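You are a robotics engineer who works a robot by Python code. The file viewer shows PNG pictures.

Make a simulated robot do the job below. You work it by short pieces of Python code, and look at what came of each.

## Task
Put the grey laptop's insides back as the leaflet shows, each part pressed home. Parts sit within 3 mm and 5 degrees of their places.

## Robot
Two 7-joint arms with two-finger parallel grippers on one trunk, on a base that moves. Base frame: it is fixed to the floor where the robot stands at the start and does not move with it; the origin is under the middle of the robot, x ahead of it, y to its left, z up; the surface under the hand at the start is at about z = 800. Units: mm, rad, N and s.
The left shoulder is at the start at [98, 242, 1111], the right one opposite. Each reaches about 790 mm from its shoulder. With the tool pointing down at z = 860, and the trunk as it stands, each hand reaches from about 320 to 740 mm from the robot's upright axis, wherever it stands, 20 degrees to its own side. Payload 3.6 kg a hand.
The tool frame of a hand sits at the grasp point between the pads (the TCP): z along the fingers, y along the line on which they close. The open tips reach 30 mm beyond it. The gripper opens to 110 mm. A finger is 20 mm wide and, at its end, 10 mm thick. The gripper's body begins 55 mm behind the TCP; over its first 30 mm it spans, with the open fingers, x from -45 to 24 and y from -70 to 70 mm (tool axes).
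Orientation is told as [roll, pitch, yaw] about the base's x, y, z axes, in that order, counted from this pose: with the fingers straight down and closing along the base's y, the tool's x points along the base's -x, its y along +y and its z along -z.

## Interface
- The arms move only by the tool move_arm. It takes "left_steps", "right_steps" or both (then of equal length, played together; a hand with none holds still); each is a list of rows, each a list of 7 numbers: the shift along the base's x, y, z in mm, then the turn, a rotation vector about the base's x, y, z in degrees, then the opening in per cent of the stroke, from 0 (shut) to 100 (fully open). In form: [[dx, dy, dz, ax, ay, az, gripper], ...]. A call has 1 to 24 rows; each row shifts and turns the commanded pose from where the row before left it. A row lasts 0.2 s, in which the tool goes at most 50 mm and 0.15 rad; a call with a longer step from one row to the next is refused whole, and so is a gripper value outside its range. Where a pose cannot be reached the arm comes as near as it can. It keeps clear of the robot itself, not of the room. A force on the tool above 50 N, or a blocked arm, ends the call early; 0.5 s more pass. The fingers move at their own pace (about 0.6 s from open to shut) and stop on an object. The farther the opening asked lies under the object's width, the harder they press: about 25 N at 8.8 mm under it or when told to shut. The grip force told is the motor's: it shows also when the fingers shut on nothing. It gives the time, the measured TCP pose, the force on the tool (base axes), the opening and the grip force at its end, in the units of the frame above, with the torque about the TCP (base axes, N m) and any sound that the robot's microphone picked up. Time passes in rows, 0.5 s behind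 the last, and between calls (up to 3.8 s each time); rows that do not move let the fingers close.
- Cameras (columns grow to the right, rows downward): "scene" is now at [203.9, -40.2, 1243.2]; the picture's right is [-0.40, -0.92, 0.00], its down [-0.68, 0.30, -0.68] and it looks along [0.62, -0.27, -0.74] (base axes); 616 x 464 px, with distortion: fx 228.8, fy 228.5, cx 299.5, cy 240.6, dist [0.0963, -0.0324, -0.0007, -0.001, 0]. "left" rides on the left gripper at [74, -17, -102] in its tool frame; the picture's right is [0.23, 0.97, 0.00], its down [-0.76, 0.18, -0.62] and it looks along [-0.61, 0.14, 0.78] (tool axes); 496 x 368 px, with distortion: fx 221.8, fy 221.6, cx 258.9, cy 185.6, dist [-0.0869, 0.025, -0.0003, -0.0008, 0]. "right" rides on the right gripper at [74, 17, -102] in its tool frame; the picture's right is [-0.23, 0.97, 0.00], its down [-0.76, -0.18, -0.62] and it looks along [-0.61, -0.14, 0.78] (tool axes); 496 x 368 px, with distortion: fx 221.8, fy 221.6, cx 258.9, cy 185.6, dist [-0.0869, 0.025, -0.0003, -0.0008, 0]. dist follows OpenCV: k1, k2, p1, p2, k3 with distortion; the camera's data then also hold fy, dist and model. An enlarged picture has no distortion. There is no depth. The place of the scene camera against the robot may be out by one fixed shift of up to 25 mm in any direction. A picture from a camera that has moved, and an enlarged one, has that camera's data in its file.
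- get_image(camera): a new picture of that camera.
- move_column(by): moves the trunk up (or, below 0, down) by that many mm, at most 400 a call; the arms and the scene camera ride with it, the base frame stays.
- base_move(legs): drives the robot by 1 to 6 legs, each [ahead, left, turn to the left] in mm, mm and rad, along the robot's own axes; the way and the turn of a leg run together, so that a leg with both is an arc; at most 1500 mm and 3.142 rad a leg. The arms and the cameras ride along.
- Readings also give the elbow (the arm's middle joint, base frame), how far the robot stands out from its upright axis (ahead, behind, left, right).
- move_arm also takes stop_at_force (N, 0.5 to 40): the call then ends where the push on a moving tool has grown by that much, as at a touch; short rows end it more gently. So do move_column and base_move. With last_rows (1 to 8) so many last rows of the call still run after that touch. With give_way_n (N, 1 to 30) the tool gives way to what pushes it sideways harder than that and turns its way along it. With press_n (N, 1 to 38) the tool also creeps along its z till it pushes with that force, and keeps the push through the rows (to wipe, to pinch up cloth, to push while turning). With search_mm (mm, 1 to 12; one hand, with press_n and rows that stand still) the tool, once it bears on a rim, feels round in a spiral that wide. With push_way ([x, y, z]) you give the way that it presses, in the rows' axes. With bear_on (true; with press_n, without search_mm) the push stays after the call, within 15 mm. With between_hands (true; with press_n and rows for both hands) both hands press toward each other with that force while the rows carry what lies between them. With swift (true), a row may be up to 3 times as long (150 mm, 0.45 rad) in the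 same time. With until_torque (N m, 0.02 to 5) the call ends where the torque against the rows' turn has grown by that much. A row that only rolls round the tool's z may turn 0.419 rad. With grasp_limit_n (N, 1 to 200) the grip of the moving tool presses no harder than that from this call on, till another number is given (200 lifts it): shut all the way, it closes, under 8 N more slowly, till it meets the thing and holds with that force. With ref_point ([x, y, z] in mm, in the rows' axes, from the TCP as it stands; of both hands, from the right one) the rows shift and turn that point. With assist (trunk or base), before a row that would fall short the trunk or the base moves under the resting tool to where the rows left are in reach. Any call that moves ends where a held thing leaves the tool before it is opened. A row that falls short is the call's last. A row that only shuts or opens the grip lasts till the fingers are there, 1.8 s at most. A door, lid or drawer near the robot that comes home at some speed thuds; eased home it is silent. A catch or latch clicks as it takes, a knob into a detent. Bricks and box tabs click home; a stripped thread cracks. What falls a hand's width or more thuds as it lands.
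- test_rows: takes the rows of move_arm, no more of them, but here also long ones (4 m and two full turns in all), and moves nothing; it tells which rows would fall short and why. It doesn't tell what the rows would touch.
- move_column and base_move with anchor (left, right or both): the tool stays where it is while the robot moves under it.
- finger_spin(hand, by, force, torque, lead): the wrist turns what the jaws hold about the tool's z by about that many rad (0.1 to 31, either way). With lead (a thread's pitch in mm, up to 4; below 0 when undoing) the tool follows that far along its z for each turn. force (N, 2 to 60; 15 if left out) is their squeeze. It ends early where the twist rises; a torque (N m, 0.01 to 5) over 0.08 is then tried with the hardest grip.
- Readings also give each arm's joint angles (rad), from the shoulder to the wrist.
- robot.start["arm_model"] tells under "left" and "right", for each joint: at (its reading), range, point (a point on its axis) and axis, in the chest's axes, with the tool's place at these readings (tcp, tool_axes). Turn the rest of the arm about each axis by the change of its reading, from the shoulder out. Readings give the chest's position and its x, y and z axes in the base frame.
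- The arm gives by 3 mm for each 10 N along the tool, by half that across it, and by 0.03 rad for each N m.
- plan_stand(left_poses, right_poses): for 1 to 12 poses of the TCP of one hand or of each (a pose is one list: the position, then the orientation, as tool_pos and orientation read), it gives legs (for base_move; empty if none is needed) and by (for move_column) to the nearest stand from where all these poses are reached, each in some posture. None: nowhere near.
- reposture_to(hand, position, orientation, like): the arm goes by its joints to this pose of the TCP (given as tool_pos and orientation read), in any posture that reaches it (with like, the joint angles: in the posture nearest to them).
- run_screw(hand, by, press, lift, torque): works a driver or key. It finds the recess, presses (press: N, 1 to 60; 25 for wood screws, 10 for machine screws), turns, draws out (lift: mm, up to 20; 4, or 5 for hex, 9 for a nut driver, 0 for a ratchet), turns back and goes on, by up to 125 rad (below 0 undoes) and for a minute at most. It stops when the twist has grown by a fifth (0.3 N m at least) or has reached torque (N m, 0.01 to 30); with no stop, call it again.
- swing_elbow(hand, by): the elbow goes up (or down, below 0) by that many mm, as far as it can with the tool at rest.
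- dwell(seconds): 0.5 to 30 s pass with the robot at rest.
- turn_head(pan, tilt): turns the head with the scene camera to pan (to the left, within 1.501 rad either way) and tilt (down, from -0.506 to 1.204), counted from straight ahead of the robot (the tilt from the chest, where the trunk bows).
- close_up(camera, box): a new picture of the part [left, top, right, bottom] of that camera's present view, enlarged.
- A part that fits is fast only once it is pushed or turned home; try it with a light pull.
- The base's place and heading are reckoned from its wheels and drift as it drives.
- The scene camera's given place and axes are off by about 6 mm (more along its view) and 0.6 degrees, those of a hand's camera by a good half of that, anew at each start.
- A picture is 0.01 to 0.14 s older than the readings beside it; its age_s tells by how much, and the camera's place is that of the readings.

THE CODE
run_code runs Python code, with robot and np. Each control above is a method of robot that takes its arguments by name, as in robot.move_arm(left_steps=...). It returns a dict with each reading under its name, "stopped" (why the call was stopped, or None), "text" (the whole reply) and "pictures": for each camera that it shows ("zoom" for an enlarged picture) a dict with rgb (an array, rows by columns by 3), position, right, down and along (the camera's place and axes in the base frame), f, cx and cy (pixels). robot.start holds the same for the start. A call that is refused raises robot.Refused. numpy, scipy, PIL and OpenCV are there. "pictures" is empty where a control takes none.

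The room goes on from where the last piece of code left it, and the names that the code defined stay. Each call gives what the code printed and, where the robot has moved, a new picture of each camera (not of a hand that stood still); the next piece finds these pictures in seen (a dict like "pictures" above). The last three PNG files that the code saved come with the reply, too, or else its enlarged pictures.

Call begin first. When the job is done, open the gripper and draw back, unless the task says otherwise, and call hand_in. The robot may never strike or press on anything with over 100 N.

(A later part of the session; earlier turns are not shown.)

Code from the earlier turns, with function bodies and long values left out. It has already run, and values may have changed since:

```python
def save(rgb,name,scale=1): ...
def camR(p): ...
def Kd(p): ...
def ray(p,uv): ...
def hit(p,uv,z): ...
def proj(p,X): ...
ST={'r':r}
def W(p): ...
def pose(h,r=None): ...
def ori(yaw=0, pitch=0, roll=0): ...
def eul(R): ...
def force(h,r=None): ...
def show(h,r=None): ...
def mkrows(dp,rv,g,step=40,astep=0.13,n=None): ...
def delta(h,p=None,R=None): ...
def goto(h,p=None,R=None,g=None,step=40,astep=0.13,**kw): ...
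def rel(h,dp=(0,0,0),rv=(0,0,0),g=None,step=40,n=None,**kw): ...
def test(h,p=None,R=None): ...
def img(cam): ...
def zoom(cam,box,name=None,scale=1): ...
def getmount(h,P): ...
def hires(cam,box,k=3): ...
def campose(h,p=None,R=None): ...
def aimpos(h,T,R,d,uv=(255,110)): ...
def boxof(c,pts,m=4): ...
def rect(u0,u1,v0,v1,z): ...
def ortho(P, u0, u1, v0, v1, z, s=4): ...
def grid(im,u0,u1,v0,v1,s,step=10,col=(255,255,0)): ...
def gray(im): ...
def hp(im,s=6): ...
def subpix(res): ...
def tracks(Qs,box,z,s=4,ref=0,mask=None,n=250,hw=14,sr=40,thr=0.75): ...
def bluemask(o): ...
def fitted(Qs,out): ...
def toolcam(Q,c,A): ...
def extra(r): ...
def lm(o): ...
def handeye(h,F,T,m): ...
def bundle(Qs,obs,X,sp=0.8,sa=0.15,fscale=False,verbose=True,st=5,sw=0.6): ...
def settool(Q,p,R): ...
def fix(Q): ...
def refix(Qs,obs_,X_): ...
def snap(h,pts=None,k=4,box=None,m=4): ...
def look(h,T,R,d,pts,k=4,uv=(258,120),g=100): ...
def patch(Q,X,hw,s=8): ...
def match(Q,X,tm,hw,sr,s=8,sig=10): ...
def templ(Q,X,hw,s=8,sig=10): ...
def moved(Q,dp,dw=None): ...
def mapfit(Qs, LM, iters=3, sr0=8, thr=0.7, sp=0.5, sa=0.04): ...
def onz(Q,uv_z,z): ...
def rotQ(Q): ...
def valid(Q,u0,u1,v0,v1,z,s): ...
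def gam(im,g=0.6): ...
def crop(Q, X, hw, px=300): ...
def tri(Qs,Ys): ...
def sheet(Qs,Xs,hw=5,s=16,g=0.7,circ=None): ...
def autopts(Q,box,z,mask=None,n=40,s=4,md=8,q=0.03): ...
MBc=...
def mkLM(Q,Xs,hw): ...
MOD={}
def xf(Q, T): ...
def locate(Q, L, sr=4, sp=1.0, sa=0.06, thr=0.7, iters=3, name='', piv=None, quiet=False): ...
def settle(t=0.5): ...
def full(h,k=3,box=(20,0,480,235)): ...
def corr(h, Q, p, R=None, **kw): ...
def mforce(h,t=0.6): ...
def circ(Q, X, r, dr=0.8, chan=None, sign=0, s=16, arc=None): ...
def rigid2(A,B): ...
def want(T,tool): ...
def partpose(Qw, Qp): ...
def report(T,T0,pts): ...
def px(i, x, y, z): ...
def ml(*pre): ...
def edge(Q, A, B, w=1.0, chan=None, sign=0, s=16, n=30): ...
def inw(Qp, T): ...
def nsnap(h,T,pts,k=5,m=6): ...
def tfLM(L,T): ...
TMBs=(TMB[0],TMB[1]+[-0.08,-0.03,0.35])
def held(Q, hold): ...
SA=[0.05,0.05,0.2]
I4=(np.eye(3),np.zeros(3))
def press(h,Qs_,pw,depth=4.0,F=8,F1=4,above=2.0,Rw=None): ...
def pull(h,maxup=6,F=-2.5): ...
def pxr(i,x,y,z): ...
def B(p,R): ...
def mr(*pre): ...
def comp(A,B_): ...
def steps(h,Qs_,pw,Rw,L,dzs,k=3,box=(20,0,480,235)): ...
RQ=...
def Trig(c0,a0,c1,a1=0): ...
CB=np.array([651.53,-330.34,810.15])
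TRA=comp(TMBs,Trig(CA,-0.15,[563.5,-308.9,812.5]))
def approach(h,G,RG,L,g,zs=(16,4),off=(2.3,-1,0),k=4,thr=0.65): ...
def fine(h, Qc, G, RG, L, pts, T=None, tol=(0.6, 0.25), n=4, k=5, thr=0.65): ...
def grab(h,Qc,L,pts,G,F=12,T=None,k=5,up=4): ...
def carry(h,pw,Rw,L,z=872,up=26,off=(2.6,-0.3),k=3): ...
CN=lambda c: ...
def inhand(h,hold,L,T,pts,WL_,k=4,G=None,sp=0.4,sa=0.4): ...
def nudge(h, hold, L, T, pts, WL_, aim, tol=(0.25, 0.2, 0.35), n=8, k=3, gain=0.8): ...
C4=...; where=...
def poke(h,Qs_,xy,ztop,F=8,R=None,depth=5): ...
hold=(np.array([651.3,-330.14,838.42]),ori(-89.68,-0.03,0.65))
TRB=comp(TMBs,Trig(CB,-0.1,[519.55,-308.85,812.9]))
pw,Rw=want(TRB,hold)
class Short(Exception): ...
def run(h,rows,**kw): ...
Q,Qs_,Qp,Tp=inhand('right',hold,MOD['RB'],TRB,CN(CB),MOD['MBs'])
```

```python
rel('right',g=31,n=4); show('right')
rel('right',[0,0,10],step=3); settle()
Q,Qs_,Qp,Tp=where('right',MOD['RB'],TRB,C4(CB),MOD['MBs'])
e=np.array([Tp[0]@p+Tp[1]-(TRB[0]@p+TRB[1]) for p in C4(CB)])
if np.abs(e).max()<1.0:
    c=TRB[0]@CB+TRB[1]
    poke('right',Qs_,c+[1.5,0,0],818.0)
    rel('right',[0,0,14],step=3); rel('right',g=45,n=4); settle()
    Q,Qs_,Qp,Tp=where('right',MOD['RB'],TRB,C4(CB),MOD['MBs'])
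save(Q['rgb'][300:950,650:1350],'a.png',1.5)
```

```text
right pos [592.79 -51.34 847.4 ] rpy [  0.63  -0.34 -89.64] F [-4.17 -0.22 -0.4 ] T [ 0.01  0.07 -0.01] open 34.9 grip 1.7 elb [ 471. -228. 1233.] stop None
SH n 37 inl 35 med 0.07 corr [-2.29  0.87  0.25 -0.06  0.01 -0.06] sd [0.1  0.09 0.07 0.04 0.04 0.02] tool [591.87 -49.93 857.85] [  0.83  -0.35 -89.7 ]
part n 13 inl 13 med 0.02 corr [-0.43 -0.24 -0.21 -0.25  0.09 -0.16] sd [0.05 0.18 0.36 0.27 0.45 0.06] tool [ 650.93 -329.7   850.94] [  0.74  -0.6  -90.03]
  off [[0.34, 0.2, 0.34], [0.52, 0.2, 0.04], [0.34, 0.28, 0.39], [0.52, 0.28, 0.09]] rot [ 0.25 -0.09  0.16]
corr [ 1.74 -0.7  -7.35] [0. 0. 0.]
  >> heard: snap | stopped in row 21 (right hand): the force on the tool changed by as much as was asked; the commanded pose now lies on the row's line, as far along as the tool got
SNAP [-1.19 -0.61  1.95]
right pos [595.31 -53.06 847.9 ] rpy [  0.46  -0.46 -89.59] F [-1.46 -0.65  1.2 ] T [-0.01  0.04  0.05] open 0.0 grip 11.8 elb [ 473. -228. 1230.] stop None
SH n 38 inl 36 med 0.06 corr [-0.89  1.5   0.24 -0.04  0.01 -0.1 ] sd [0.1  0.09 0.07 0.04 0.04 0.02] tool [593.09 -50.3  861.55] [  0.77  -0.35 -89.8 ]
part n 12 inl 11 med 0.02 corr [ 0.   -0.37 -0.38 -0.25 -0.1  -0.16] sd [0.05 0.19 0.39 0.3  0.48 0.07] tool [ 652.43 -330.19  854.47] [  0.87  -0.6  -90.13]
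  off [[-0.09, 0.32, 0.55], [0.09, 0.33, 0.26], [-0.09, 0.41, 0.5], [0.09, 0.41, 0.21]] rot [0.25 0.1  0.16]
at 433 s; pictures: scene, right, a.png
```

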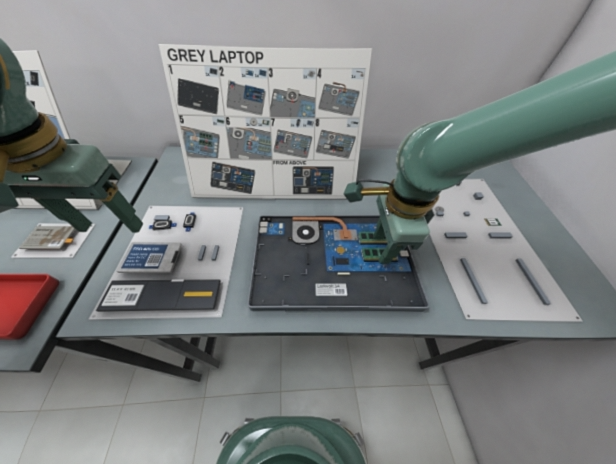

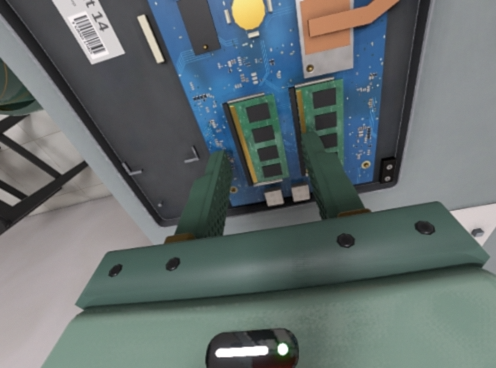

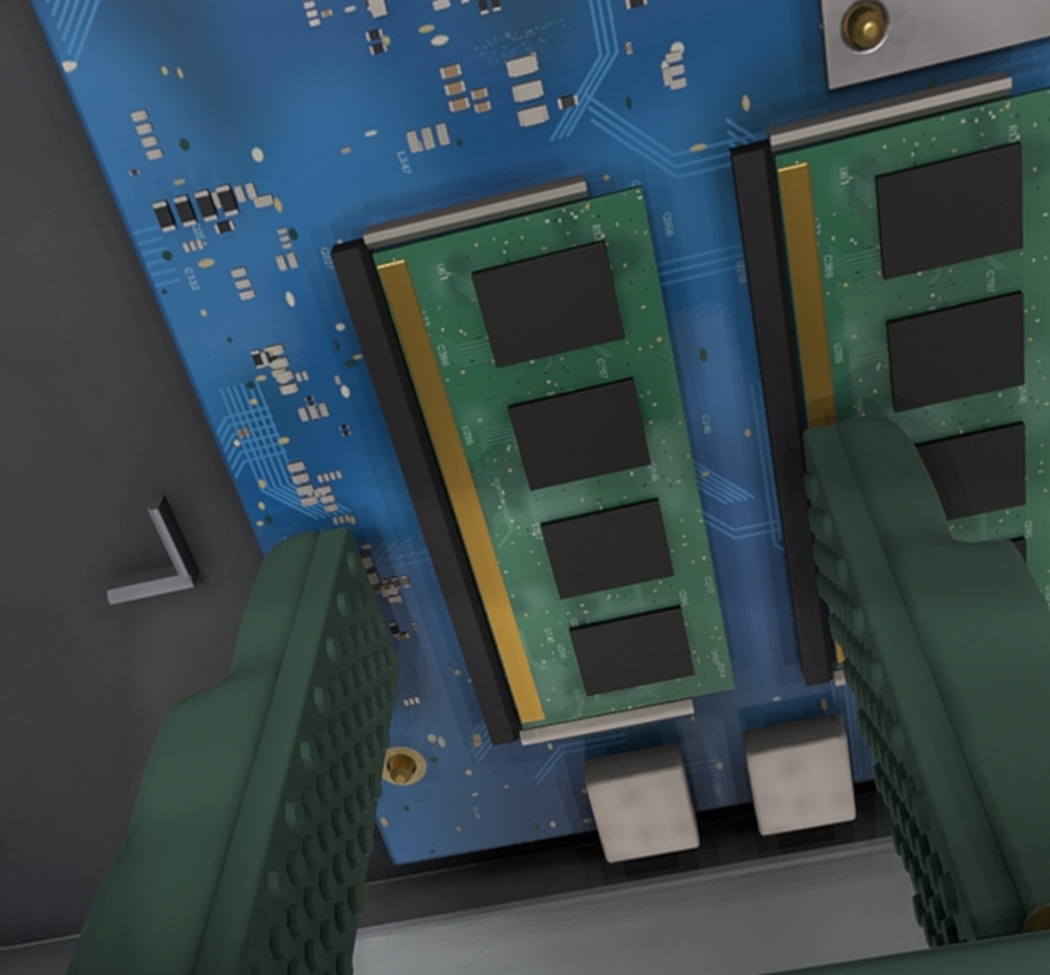

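```python
rel('right',[0,0,30])
Q0=RQ[0]; zw=803.0
hw_=circ(Q0,[692.1,-346.8,zw],1.7,dr=0.5); print(hw_)
eb=edge(Q0,[702.9,-324,zw],[702.9,-349,zw]); ef=edge(Q0,[681.2,-324,zw],[681.2,-349,zw]); el=edge(Q0,[683,-321,zw],[701,-321,zw]); er=edge(Q0,[683,-350.8,zw],[701,-350.8,zw]); print(eb,ef,el,er,sep='\n')
save(grid(ortho(Q0,675,710,-357,-315,zw,20),675,710,-357,-315,20,5),'a.png')
sel=[0,1,4,5,6,8,11]
save(sheet([MBc[i] for i in sel],[[501.7,-239.9,815],[501.7,-239.9,811.8],[529.65,-218,813.8],[529.65,-240.6,813.8],[541,-229.3,813.8],[518.3,-229.3,813.8]],hw=4,s=18),'b.png')
goto('right',[640,-260,910],ori(0),g=30)
for yw in (90,-90):
    dp,rv=delta('right',[692,-350,880],ori(yw))
    rows=mkrows(dp,rv,30,n=8)+mkrows(np.array([0,0,-49.]),np.zeros(3),30,n=2)+mkrows(np.array([0,0,40.]),np.zeros(3),30,n=1)+mkrows(np.array([-118,365,0.]),np.zeros(3),30,n=8)+mkrows(np.array([0,0,-28.]),np.zeros(3),30,n=1)
    print(yw,robot.test_rows(right_steps=rows)['text'])
```

```text
(array([ 692.52, -346.6 ,  803.  ]), np.float64(1.6672421379247617), np.float64(0.018505374372675076))
(array([ 702.45, -324.  ,  803.  ]), array([ 702.61, -349.  ,  803.  ]), 0.02)
(array([ 681.5, -324. ,  803. ]), array([ 681.63, -349.  ,  803.  ]), 0.01)
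(array([ 683.  , -321.17,  803.  ]), array([ 701.  , -321.07,  803.  ]), 0.01)
(array([ 683.  , -350.67,  803.  ]), array([ 701.  , -350.56,  803.  ]), 0.01)
90 every row is in reach
-90 every row is in reach
at 438 s; pictures: scene, right, a.png, b.png
```

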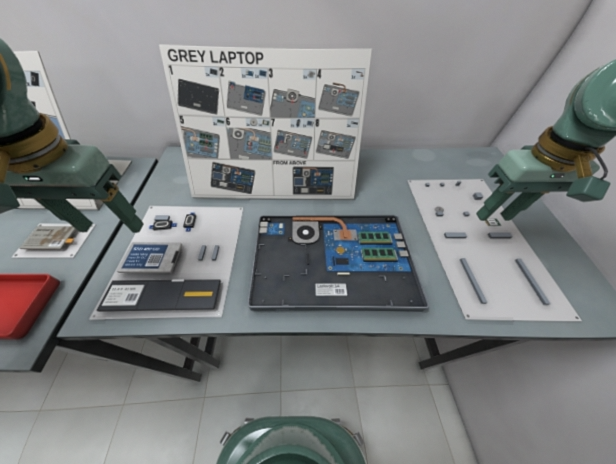

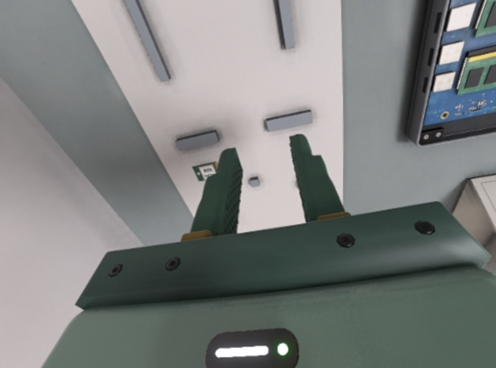

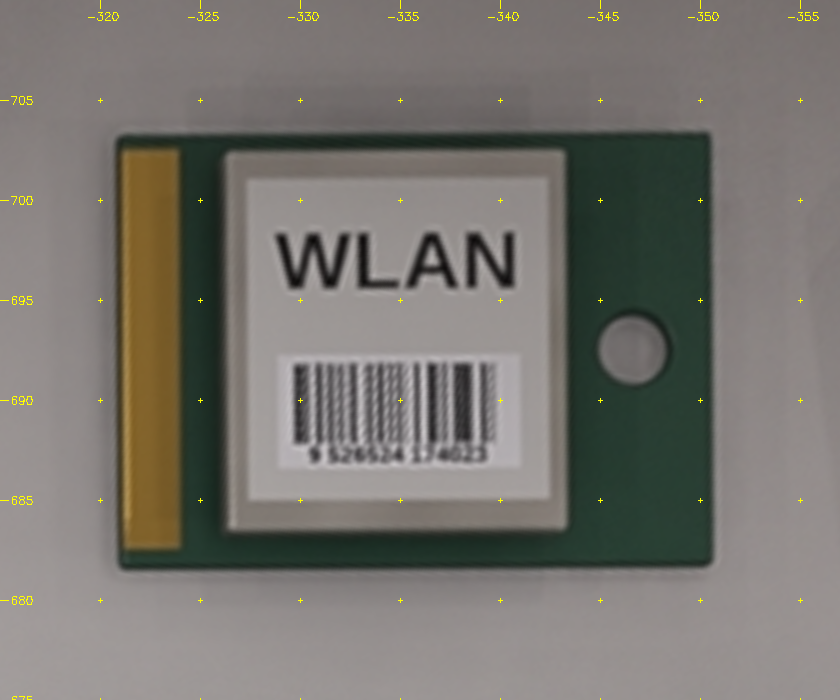

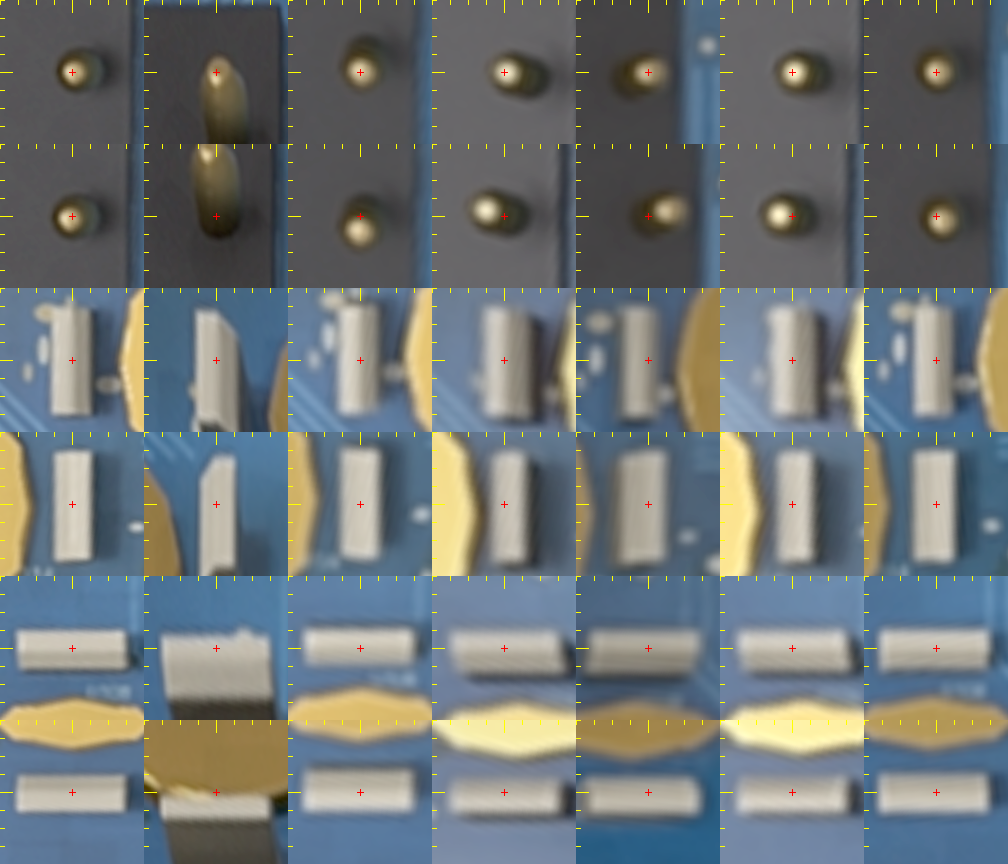

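```python
MOD['WL']=mkLM(Q0,[[697,-332,804.56],[697,-338,804.56],[688.5,-332,804.56],[688.5,-338,804.56],[685.5,-328,804.56],[685.5,-342,804.56],[700.5,-328,804.56],[700.5,-342,804.56]],2.6)+mkLM(Q0,[[692.52,-346.6,zw]],2.8)+mkLM(Q0,[[702.4,-323,zw],[682.6,-323,zw],[703,-350.4,zw],[681.8,-350.4,zw]],2)
HW=np.array([692.52,-346.6,zw])
TW=comp(TMBs,Trig(HW,0.28,[501.7,-239.9,812.4]))
GW=np.array([692.52,-350.4,832.1]); RW=ori(90.28)
WLL=MOD['WL']+mr('coin','scr')
Q,Qc=approach('right',GW,RW,WLL,27,zs=(16,4),off=(1.5,-1,0),k=5)
save(Q['rgb'][300:1100,800:1700],'a.png',1.2)
```

```text
at n 13 inl 8 med 0.17 corr [-0.21  2.3   0.15 -0.02 -0.02  0.14] sd [0.17 0.17 0.15 0.05 0.05 0.04] tool [ 694.6  -350.26  848.43] [ 0.02 -0.18 90.61]
corr [ -2.08  -0.14 -12.33] [-0.18 -0.02 -0.33]
at n 12 inl 8 med 0.11 corr [-0.67  2.34  0.12 -0.01 -0.01  0.04] sd [0.16 0.17 0.15 0.05 0.05 0.04] tool [ 693.09 -350.47  836.04] [-0.05 -0.19 90.02]
at 444 s; pictures: scene, right, a.png
```

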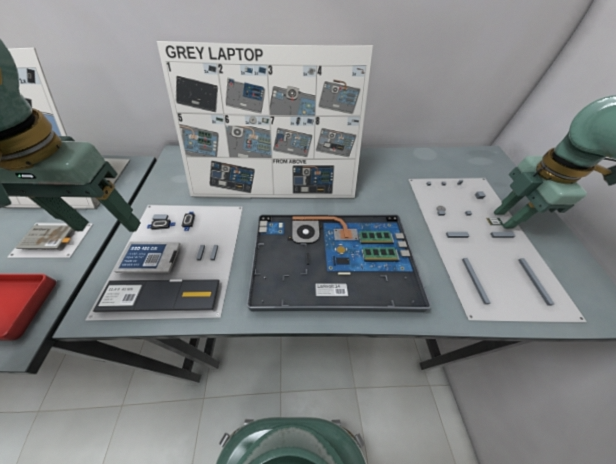

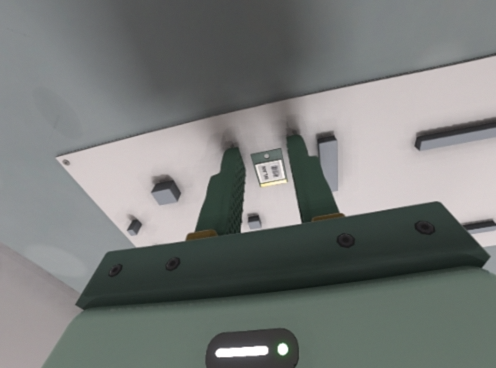

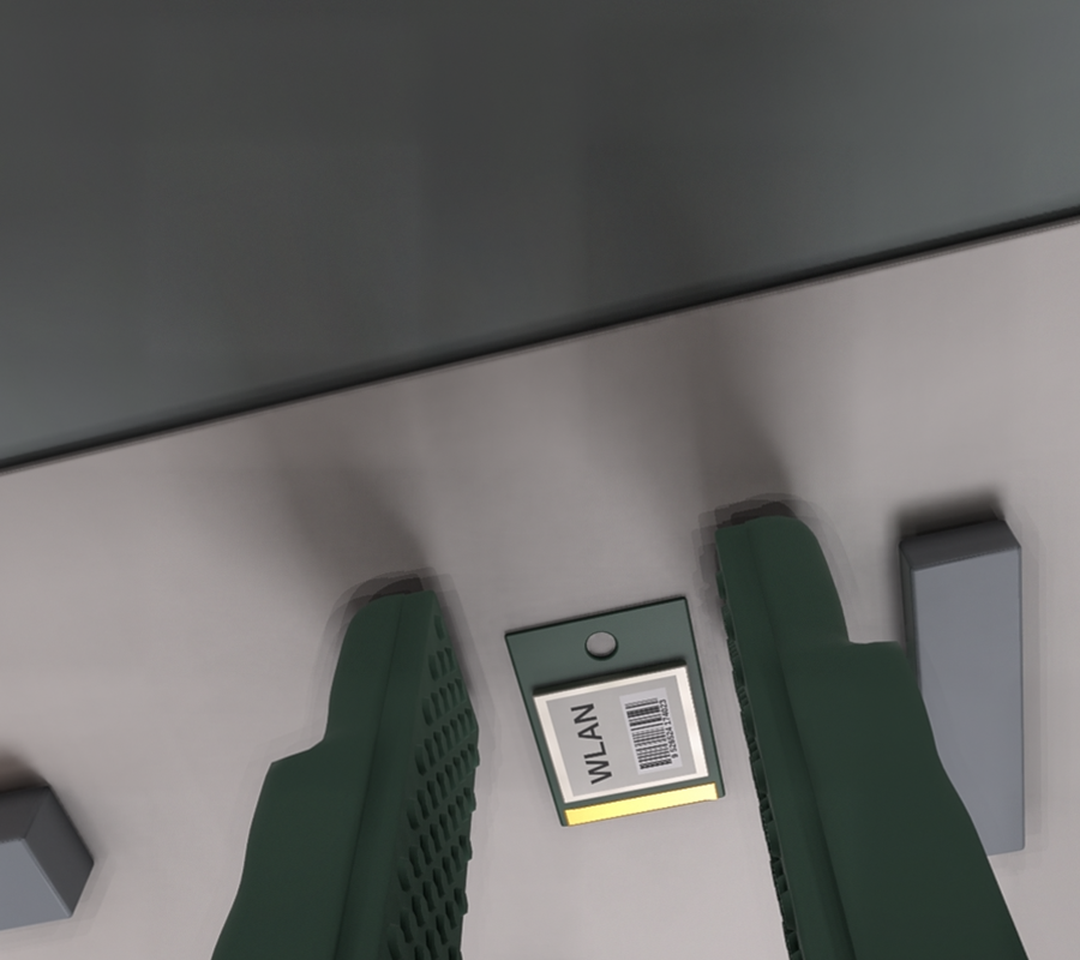

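```python
PW=rect(680,705,-352,-320,803.5)
corr('right',Qc,GW-[0,0,3],RW,step=0.3,stop_at_force=2.5); print(mforce('right')); show('right')
Q=nsnap('right',I4,PW,k=6); Qc=locate(Q,MOD['WL'],name='WL',sr=5,sp=3,sa=SA)
assert abs(Qc['tool'][0][1]-GW[1])<1 and abs(Qc['tool'][0][0]-GW[0])<1.5
Q,Qp,hold=grab('right',Qc,MOD['WL'],PW,GW,F=10,k=6,up=4)
save(Q['rgb'],'a.png',2)
```

```text
corr [-0.57  0.07 -6.94] [-0.19  0.05  0.26]
  >> stopped in row 19 (right hand): the force on the tool changed by as much as was asked; the commanded pose now lies on the row's line, as far along as the tool got
[-1.46 -0.17  1.46]
right pos [ 692.85 -353.59  831.9 ] rpy [ 0.06  0.   90.15] F [-1.84 -0.05  1.8 ] T [ 0.01 -0.02 -0.01] open 29.9 grip 0.1 elb [ 411. -347. 1086.] stop None
WL n 11 inl 8 med 0.14 corr [-0.19  3.08 -0.96 -0.01 -0.01  0.02] sd [0.24 0.29 0.4  0.05 0.05 0.13] tool [ 693.03 -349.9   830.84] [ 0.08  0.11 90.17]
[0.74 0.32 1.86]
right pos [ 692.82 -353.27  831.9 ] rpy [-0.06  0.   90.27] F [1.42 0.74 1.  ] T [-0.01 -0.07  0.04] open 21.9 grip 9.4 elb [ 409. -345. 1084.] stop None
closed n 10 inl 7 med 0.11 corr [-0.49  2.54 -0.7  -0.02 -0.01  0.4 ] sd [0.08 0.36 0.51 0.1  0.1  0.22] tool [ 692.68 -350.13  831.1 ] [-0.01  0.09 90.61]
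[-0.13 -0.27  0.12]
right pos [ 693.6  -352.82  835.2 ] rpy [ 0.06  0.   90.27] F [-0.39 -0.61  1.  ] T [-0.02 -0.01  0.01] open 21.9 grip 9.6 elb [ 410. -343. 1088.] stop None
lifted n 9 inl 7 med 0.11 corr [-0.07  0.02  0.05 -0.18 -0.2  -0.14] sd [0.07 0.23 0.35 0.31 0.36 0.19] tool [ 692.5  -350.02  831.16] [-0.21  0.27 90.47]
at 455 s; pictures: scene, right, a.png
```

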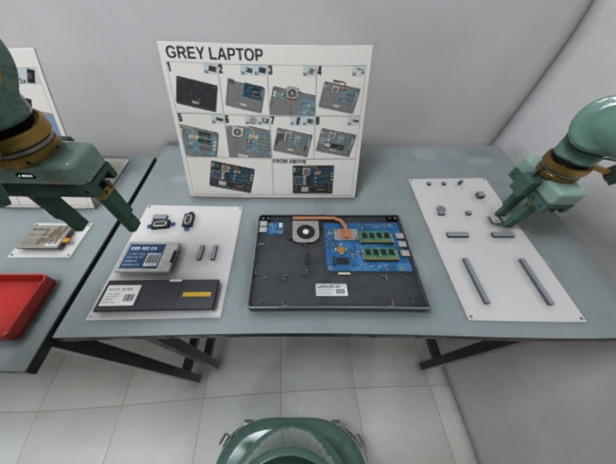

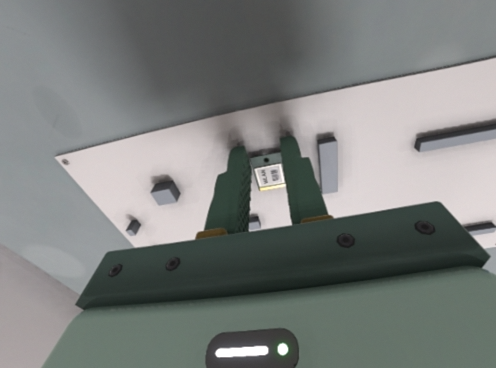

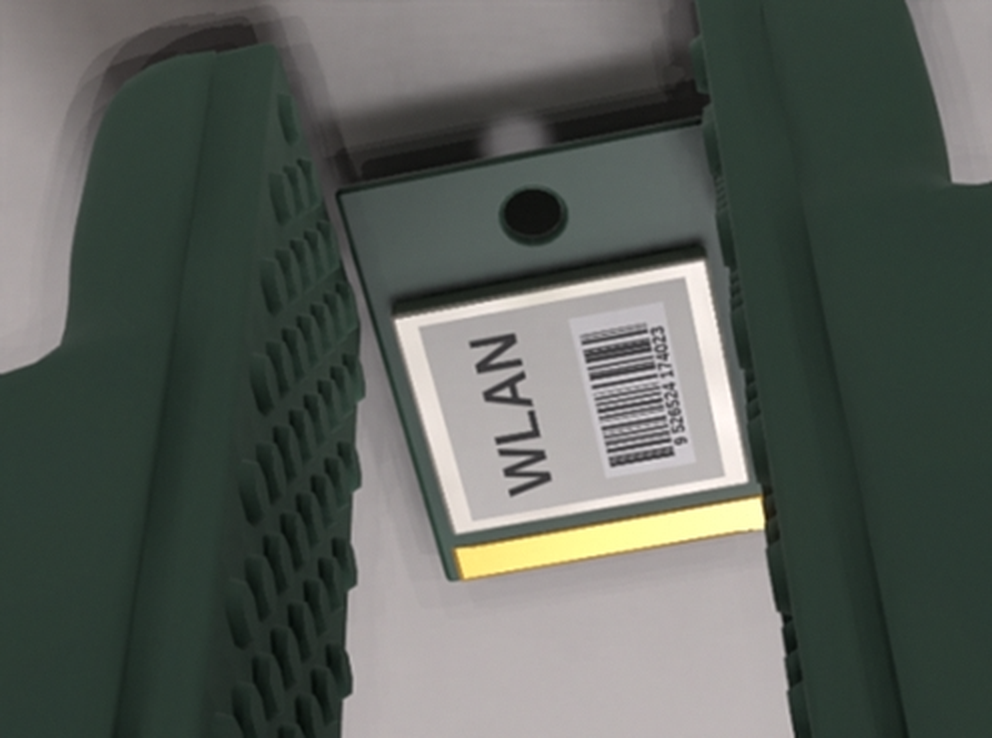

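```python
h0=(np.array([692.55,-350.6,832.05]),ori(90.45,0.1,-0.05))
Qh_=held(Q,h0); c_=circ(Qh_,HW,1.67,dr=0.5,sign=1); print(c_)
hold=(h0[0]+(HW-c_[0])*[1,1,0],h0[1]); print(hold[0])
pw,Rw=want(TW,hold); print(pw,eul(Rw))
WL=MOD['SH']+MOD['MBs']+tfLM(MOD['RA'],(TRA[0],TRA[1]+[-0.1,0.05,0.4]))+tfLM(MOD['RB'],(TRB[0],TRB[1]+[0,0.2,0.1]))
Q,Qs_=carry('right',pw,Rw,WL,z=870,up=34,off=(1.5,-1))
assert np.linalg.norm(Qs_['tool'][0][:2]-pw[:2])<6
Q,Qs_=steps('right',Qs_,pw,Rw,WL,[11,5.5,5],k=4)
Z=nsnap('right',I4,rect(560,612,10,50,818),k=6); save(Z['rgb'],'a.png',1.6)
save(Q['rgb'],'b.png',0.7)
```

```text
(array([ 692.58, -346.51,  803.  ]), np.float64(1.9357895445650104), np.float64(0.021286418293903098))
[ 692.49 -350.69  832.05]
[574.13  14.21 845.4 ] [-0.05  0.1  90.24]
right pos [575.64  12.18 870.3 ] rpy [ 0.06  0.   90.27] F [ 0.24 -0.55  0.4 ] T [ 0.   -0.01 -0.01] open 21.9 grip 9.7 elb [ 487. -256. 1126.] stop None
SH n 76 inl 58 med 0.16 corr [-3.14  2.06  0.78 -0.05 -0.01 -0.04] sd [0.06 0.06 0.04 0.02 0.02 0.01] tool [573.69  14.66 870.5 ] [ 0.11  0.12 90.19]
corr [  0.44  -0.45 -14.1 ] [ 0.02 -0.16  0.05]
SH n 72 inl 54 med 0.15 corr [-2.27  1.67  0.95 -0.06  0.02 -0.02] sd [0.06 0.06 0.04 0.02 0.02 0.01] tool [573.86  14.52 856.5 ] [ 0.15  0.13 90.2 ]
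   err [-0.27  0.31 11.1 ]
corr [ 0.27 -0.31 -5.6 ] [ 0.04 -0.2   0.04]
SH n 72 inl 54 med 0.16 corr [-3.16  1.97  1.05 -0.04  0.   -0.02] sd [0.06 0.05 0.04 0.02 0.02 0.01] tool [573.96  13.59 851.07] [-0.32  0.16 90.19]
   err [-0.17 -0.62  5.67]
corr [ 0.17  0.62 -0.67] [0.06 0.27 0.05]
SH n 72 inl 55 med 0.17 corr [-3.12  1.8   0.77 -0.03 -0.05 -0.08] sd [0.06 0.06 0.04 0.02 0.02 0.01] tool [573.47  14.73 850.53] [-0.3   0.18 90.2 ]
   err [-0.66  0.52  5.13]
at 466 s; pictures: scene, right, a.png, b.png
```

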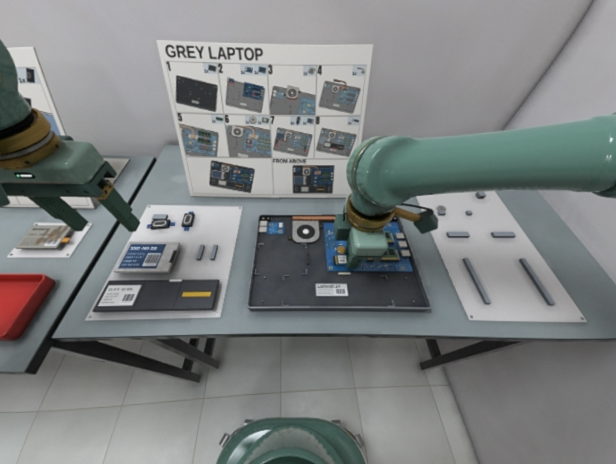

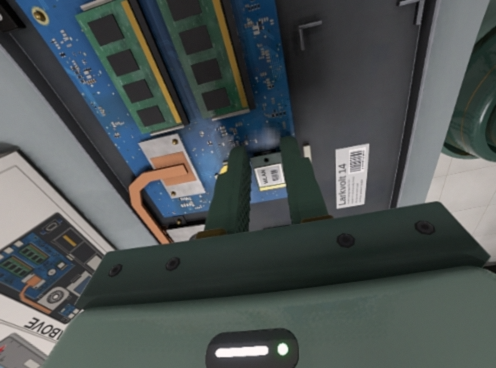

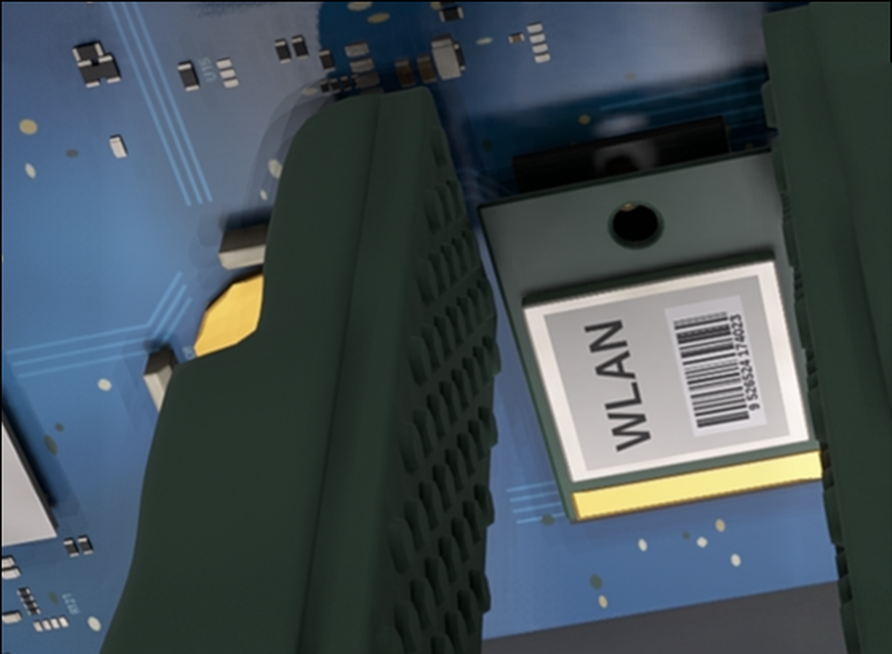

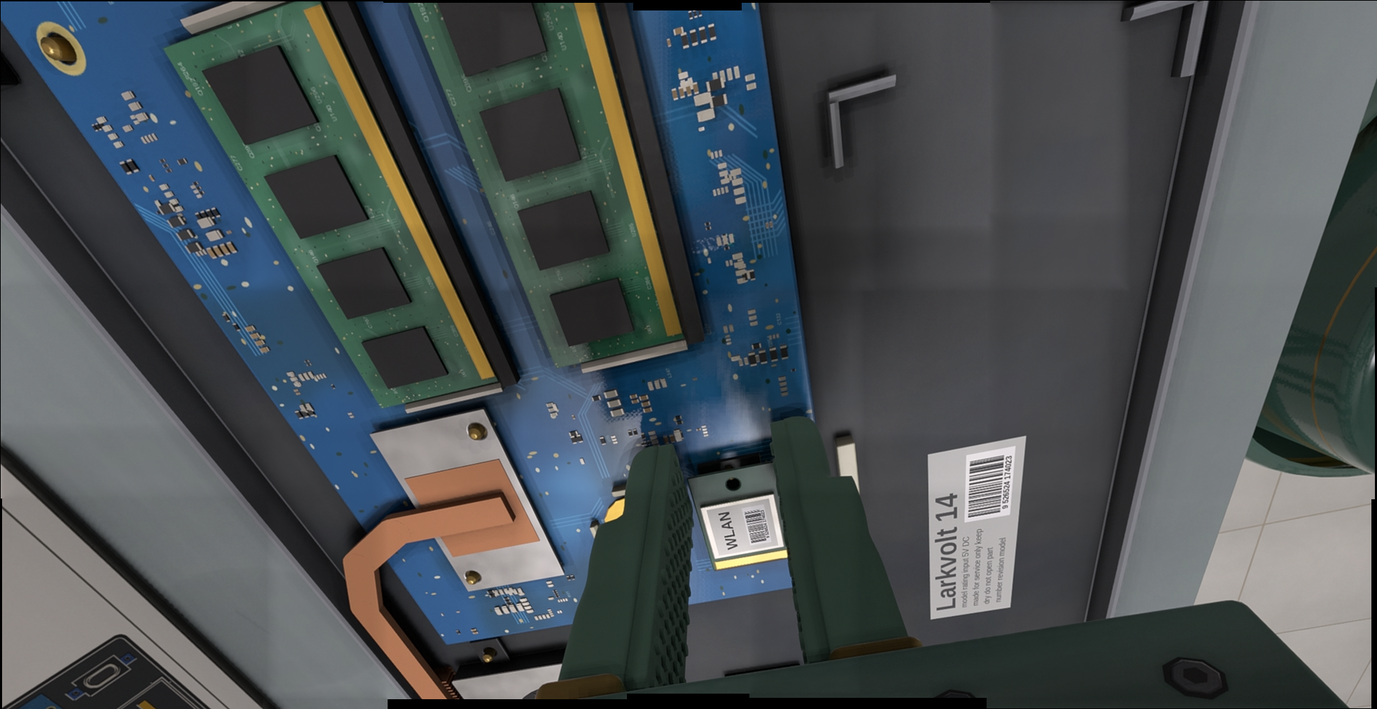

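```python
def nudge2(h,Qs_,aim,L,tol=(0.35,0.35,0.6),n=6,gain=0.6,k=3):
    for i in range(n):
        d=np.array(aim)-Qs_['tool'][0]; print('  to go',d)
        if (np.abs(d)<tol).all(): break
        rel(h,np.where(np.abs(d)<np.array(tol)*0.5,0,d)*gain,n=2); settle()
        Q=full(h,k); Qs_=locate(Q,L,sa=SA,sp=3,sr=5,quiet=True)
    return Qs_
WL0=MOD['SH']+MOD['MBs']
Qs_=locate(Q,WL0,name='SH',sa=SA,sp=3,sr=5)
Qs_=nudge2('right',Qs_,pw+[0,-0.1,4.6],WL0)
r=corr('right',Qs_,pw+[0,-0.1,1.2],None,step=0.3,stop_at_force=2.5); print(mforce('right'))
Q=full('right',3); Qs_=locate(Q,WL0,name='SH',sa=SA,sp=3,sr=5); print(Qs_['tool'][0]-pw)
if not r['stopped']:
    r=rel('right',[0,0,-4.5],n=15,stop_at_force=7); print(mforce('right'))
    Q=full('right',3); Qs_=locate(Q,WL0,name='SH',sa=SA,sp=3,sr=5); print(Qs_['tool'][0]-pw)
Z=nsnap('right',I4,rect(560,612,10,50,816),k=6); save(Z['rgb'],'a.png',1.6)
```

```text
SH n 51 inl 47 med 0.09 corr [-3.21  1.66  0.72  0.01 -0.06 -0.11] sd [0.07 0.07 0.05 0.03 0.02 0.01] tool [573.43  14.65 850.53] [-0.3   0.14 90.17]
  to go [ 0.7  -0.54 -0.53]
  to go [ 0.26 -0.57  0.01]
  to go [-0.24  0.42 -0.49]
  to go [-0.2   0.36 -0.46]
  to go [ 0.   -0.29  0.42]
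corr [ 0.   -0.29 -2.98] [0. 0. 0.]
[-1.53 -0.4   0.37]
SH n 49 inl 45 med 0.10 corr [-3.81  1.4   0.68  0.05  0.05 -0.16] sd [0.07 0.07 0.05 0.03 0.02 0.01] tool [574.54  14.3  846.58] [-0.27  0.13 90.18]
[0.41 0.09 1.18]
  >> heard: snap | stopped in row 15 (right hand): the force on the tool changed by as much as was asked; the commanded pose now lies on the row's line, as far along as the tool got
[-1.78 -0.83  1.76]
SH n 50 inl 46 med 0.10 corr [-2.89  1.01  1.18  0.02  0.01 -0.06] sd [0.07 0.07 0.05 0.03 0.02 0.01] tool [573.98  14.04 844.43] [-0.25  0.09 90.06]
[-0.15 -0.17 -0.97]
at 477 s; pictures: scene, right, a.png
```

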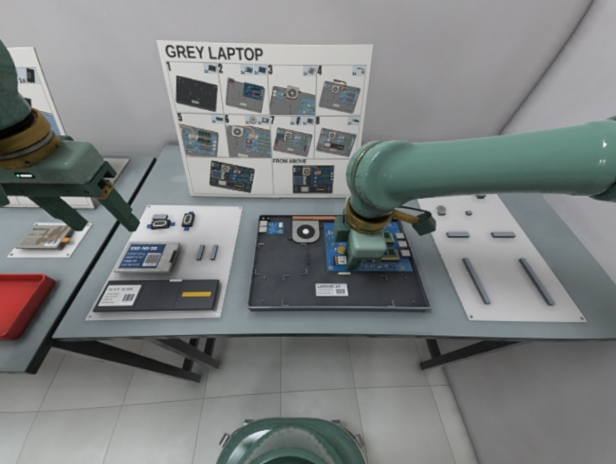

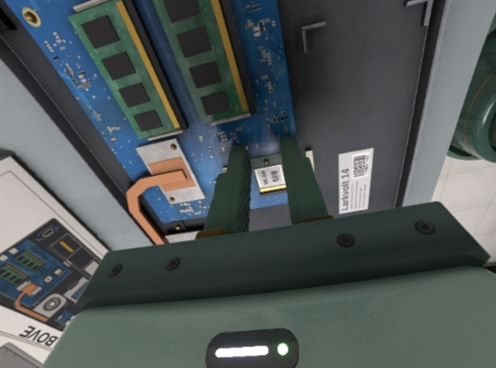

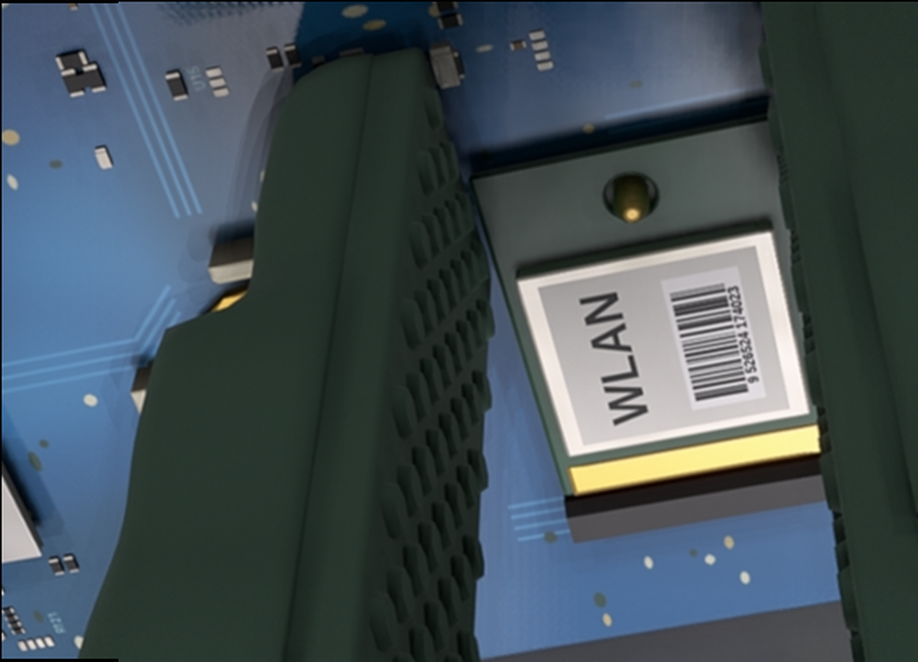

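```python
rel('right',[0,0,1.3],n=3); print('pull',mforce('right'),ST['r']['right_opening'])
rel('right',g=23.2,n=4); show('right')
rel('right',[0,0,20],step=5); rel('right',g=45,n=3); settle()
Q,Qs_,Qp,Tp=where('right',MOD['WL'],TW,[HW,HW+[0,25,0]],WL0,sp=0.5,sa=0.6)
save(Q['rgb'][300:950,650:1350],'b.png',1.5)
rel('right',[0,0,25])
Q0=RQ[0]; zc=805.42
cc=circ(Q0,[732.4,-230.2,zc],9.8,dr=0.7,arc=(-140,140)); print(cc)
save(grid(ortho(Q0,705,750,-250,-208,zc,18),705,750,-250,-208,18,5),'a.png')
for yw in (0,90,45):
    dp,rv=delta('right',[733,-231,880],ori(yw))
    rows=mkrows(dp,rv,30,n=12)+mkrows(np.array([0,0,-47.]),np.zeros(3),30,n=2)+mkrows(np.array([0,0,40.]),np.zeros(3),30,n=1)+mkrows(np.array([-131,260,0.]),np.zeros(3),30,n=7)+mkrows(np.array([0,0,-28.]),np.zeros(3),30,n=1)
    print(yw,robot.test_rows(right_steps=rows)['text'])
```

```text
pull [-1.77  0.37 -1.47] 21.9
  >> heard: pop
right pos [576.45  11.34 845.  ] rpy [-0.11  0.23 90.21] F [ 0.91 -0.58  0.4 ] T [-0.   -0.04 -0.01] open 25.8 grip 0.9 elb [ 486. -251. 1109.] stop None
SH n 41 inl 35 med 0.11 corr [-3.77  0.6   0.56  0.07  0.1  -0.06] sd [0.09 0.09 0.06 0.03 0.03 0.01] tool [572.99  14.33 866.25] [ 0.3   0.08 90.19]
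part n 9 inl 7 med 0.09 corr [ 0.13 -0.02 -0.17 -0.28 -0.11 -0.02] sd [0.05 0.22 0.36 0.45 0.47 0.26] tool [ 691.37 -350.35  852.8 ] [ 0.18  0.35 90.37]
  off [[-0.13, 0.02, 0.11], [-0.13, 0.02, 0.23]] rot [0.28 0.11 0.02]
(array([ 732.47, -229.86,  805.42]), np.float64(9.890367531584893), np.float64(0.030021918088397825))
0 every row is in reach
90 every row is in reach
45 every row is in reach
at 482 s; pictures: scene, right, b.png, a.png
```

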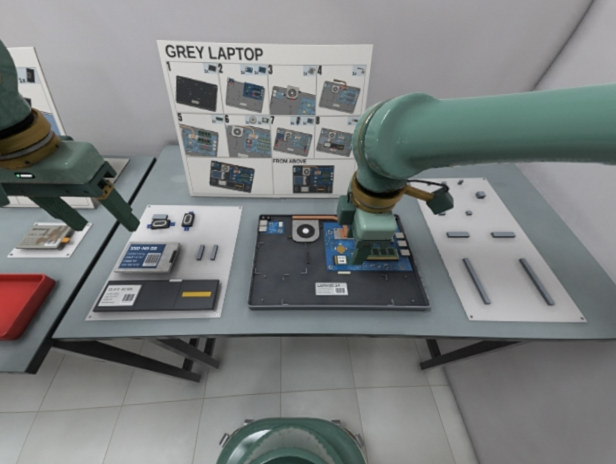

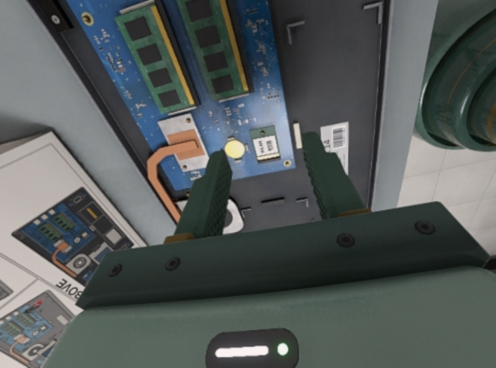

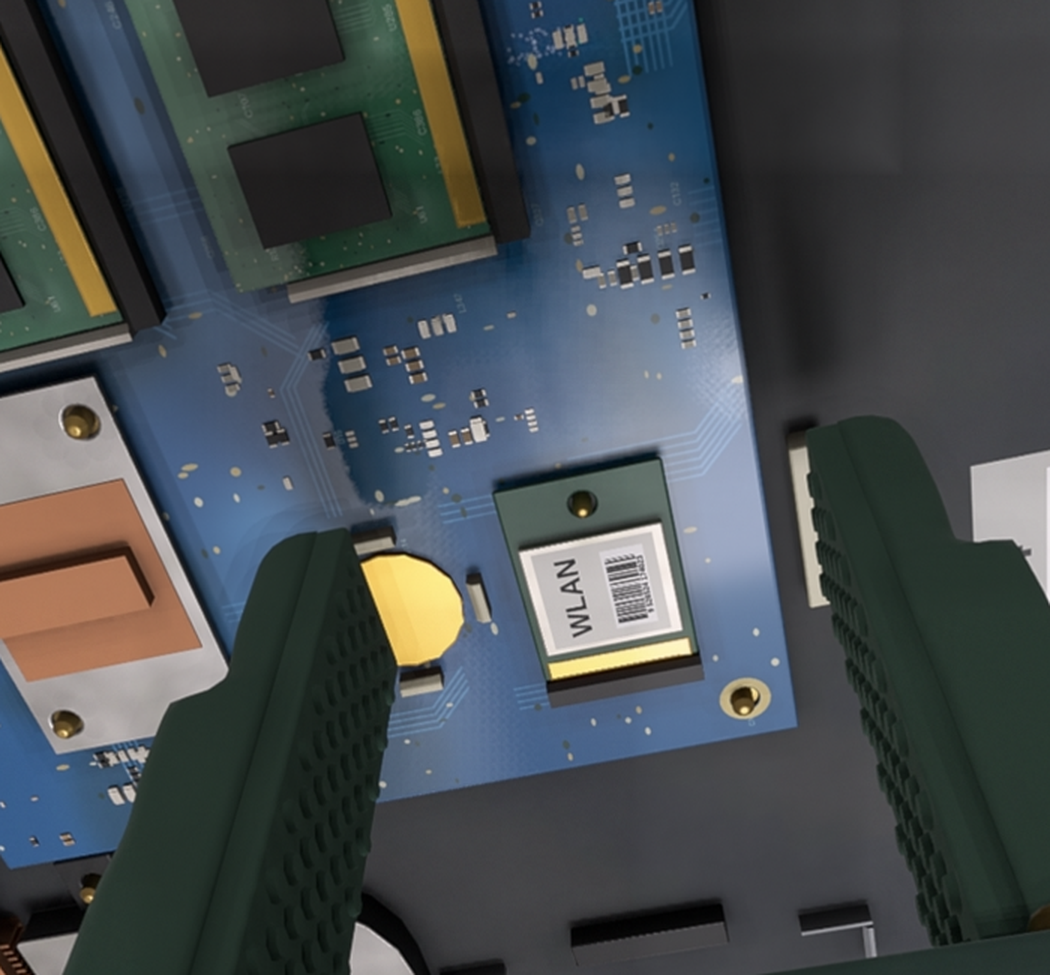

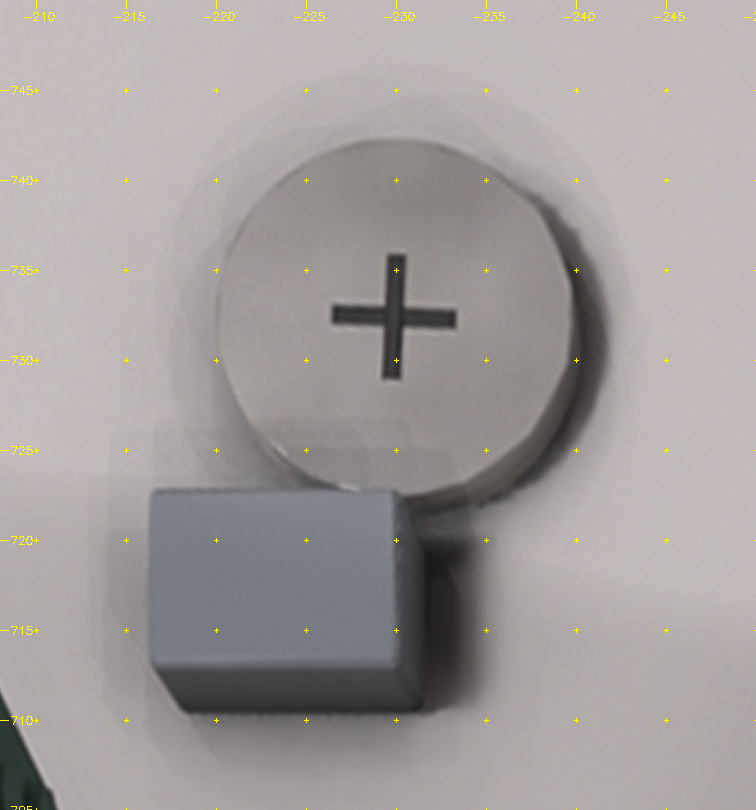

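```python
settle(); Q=full('right',3); Qs_=locate(Q,WL0,name='SH',sa=SA,sp=3,sr=5)
c=TW[0]@np.array([692.5,-334.3,804.56])+TW[1]; print(c)
corr('right',Qs_,[c[0],c[1],860],ori(90),step=8); settle()
Q=full('right',3); Qs_=locate(Q,WL0,name='SH',sa=SA,sp=3,sr=5)
poke('right',Qs_,c,c[2])
rel('right',[0,0,18],step=3); rel('right',g=45,n=4); settle()
Q,Qs_,Qp,Tp=where('right',MOD['WL'],TW,[HW,HW+[0,25,0]],WL0,sp=0.5,sa=0.6)
save(Q['rgb'][300:950,650:1350],'b.png',1.5)
```

```text
SH n 49 inl 42 med 0.10 corr [-4.    0.32  1.23  0.04  0.11 -0.09] sd [0.1  0.1  0.06 0.03 0.03 0.01] tool [572.56  14.34 890.94] [ 0.32  0.05 90.18]
[574.2   30.6  817.91]
corr [  1.64  16.26 -30.94] [ 0.06 -0.32 -0.18]
SH n 43 inl 39 med 0.10 corr [-4.21  0.88  1.01  0.07  0.12 -0.06] sd [0.08 0.08 0.05 0.03 0.03 0.01] tool [575.06  29.96 859.42] [-0.11  0.1  90.18]
corr [-0.86  0.64 -9.01] [0. 0. 0.]
  >> stopped in row 19 (right hand): the force on the tool changed by as much as was asked; the commanded pose now lies on the row's line, as far along as the tool got
no snap [ 0.04 -0.2   1.66]
right pos [577.65  28.3  847.3 ] rpy [-0.23  0.23 90.27] F [-0.28 -0.35  1.8 ] T [ 0.02 -0.    0.  ] open 0.0 grip 7.0 elb [ 493. -239. 1109.] stop None
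SH n 43 inl 38 med 0.12 corr [-4.56  0.23  0.65  0.05  0.07 -0.  ] sd [0.09 0.08 0.05 0.03 0.03 0.01] tool [573.92  29.99 866.41] [-0.02  0.18 90.2 ]
part n 10 inl 9 med 0.09 corr [ 0.08 -0.02 -0.31 -0.65  0.01  0.26] sd [0.04 0.18 0.36 0.43 0.46 0.22] tool [ 692.31 -334.36  852.76] [-0.01  0.84 90.67]
  off [[-0.14, 0.02, 0.17], [-0.03, 0.02, 0.45]] rot [ 0.65 -0.01 -0.26]
at 499 s; pictures: scene, right, b.png
```

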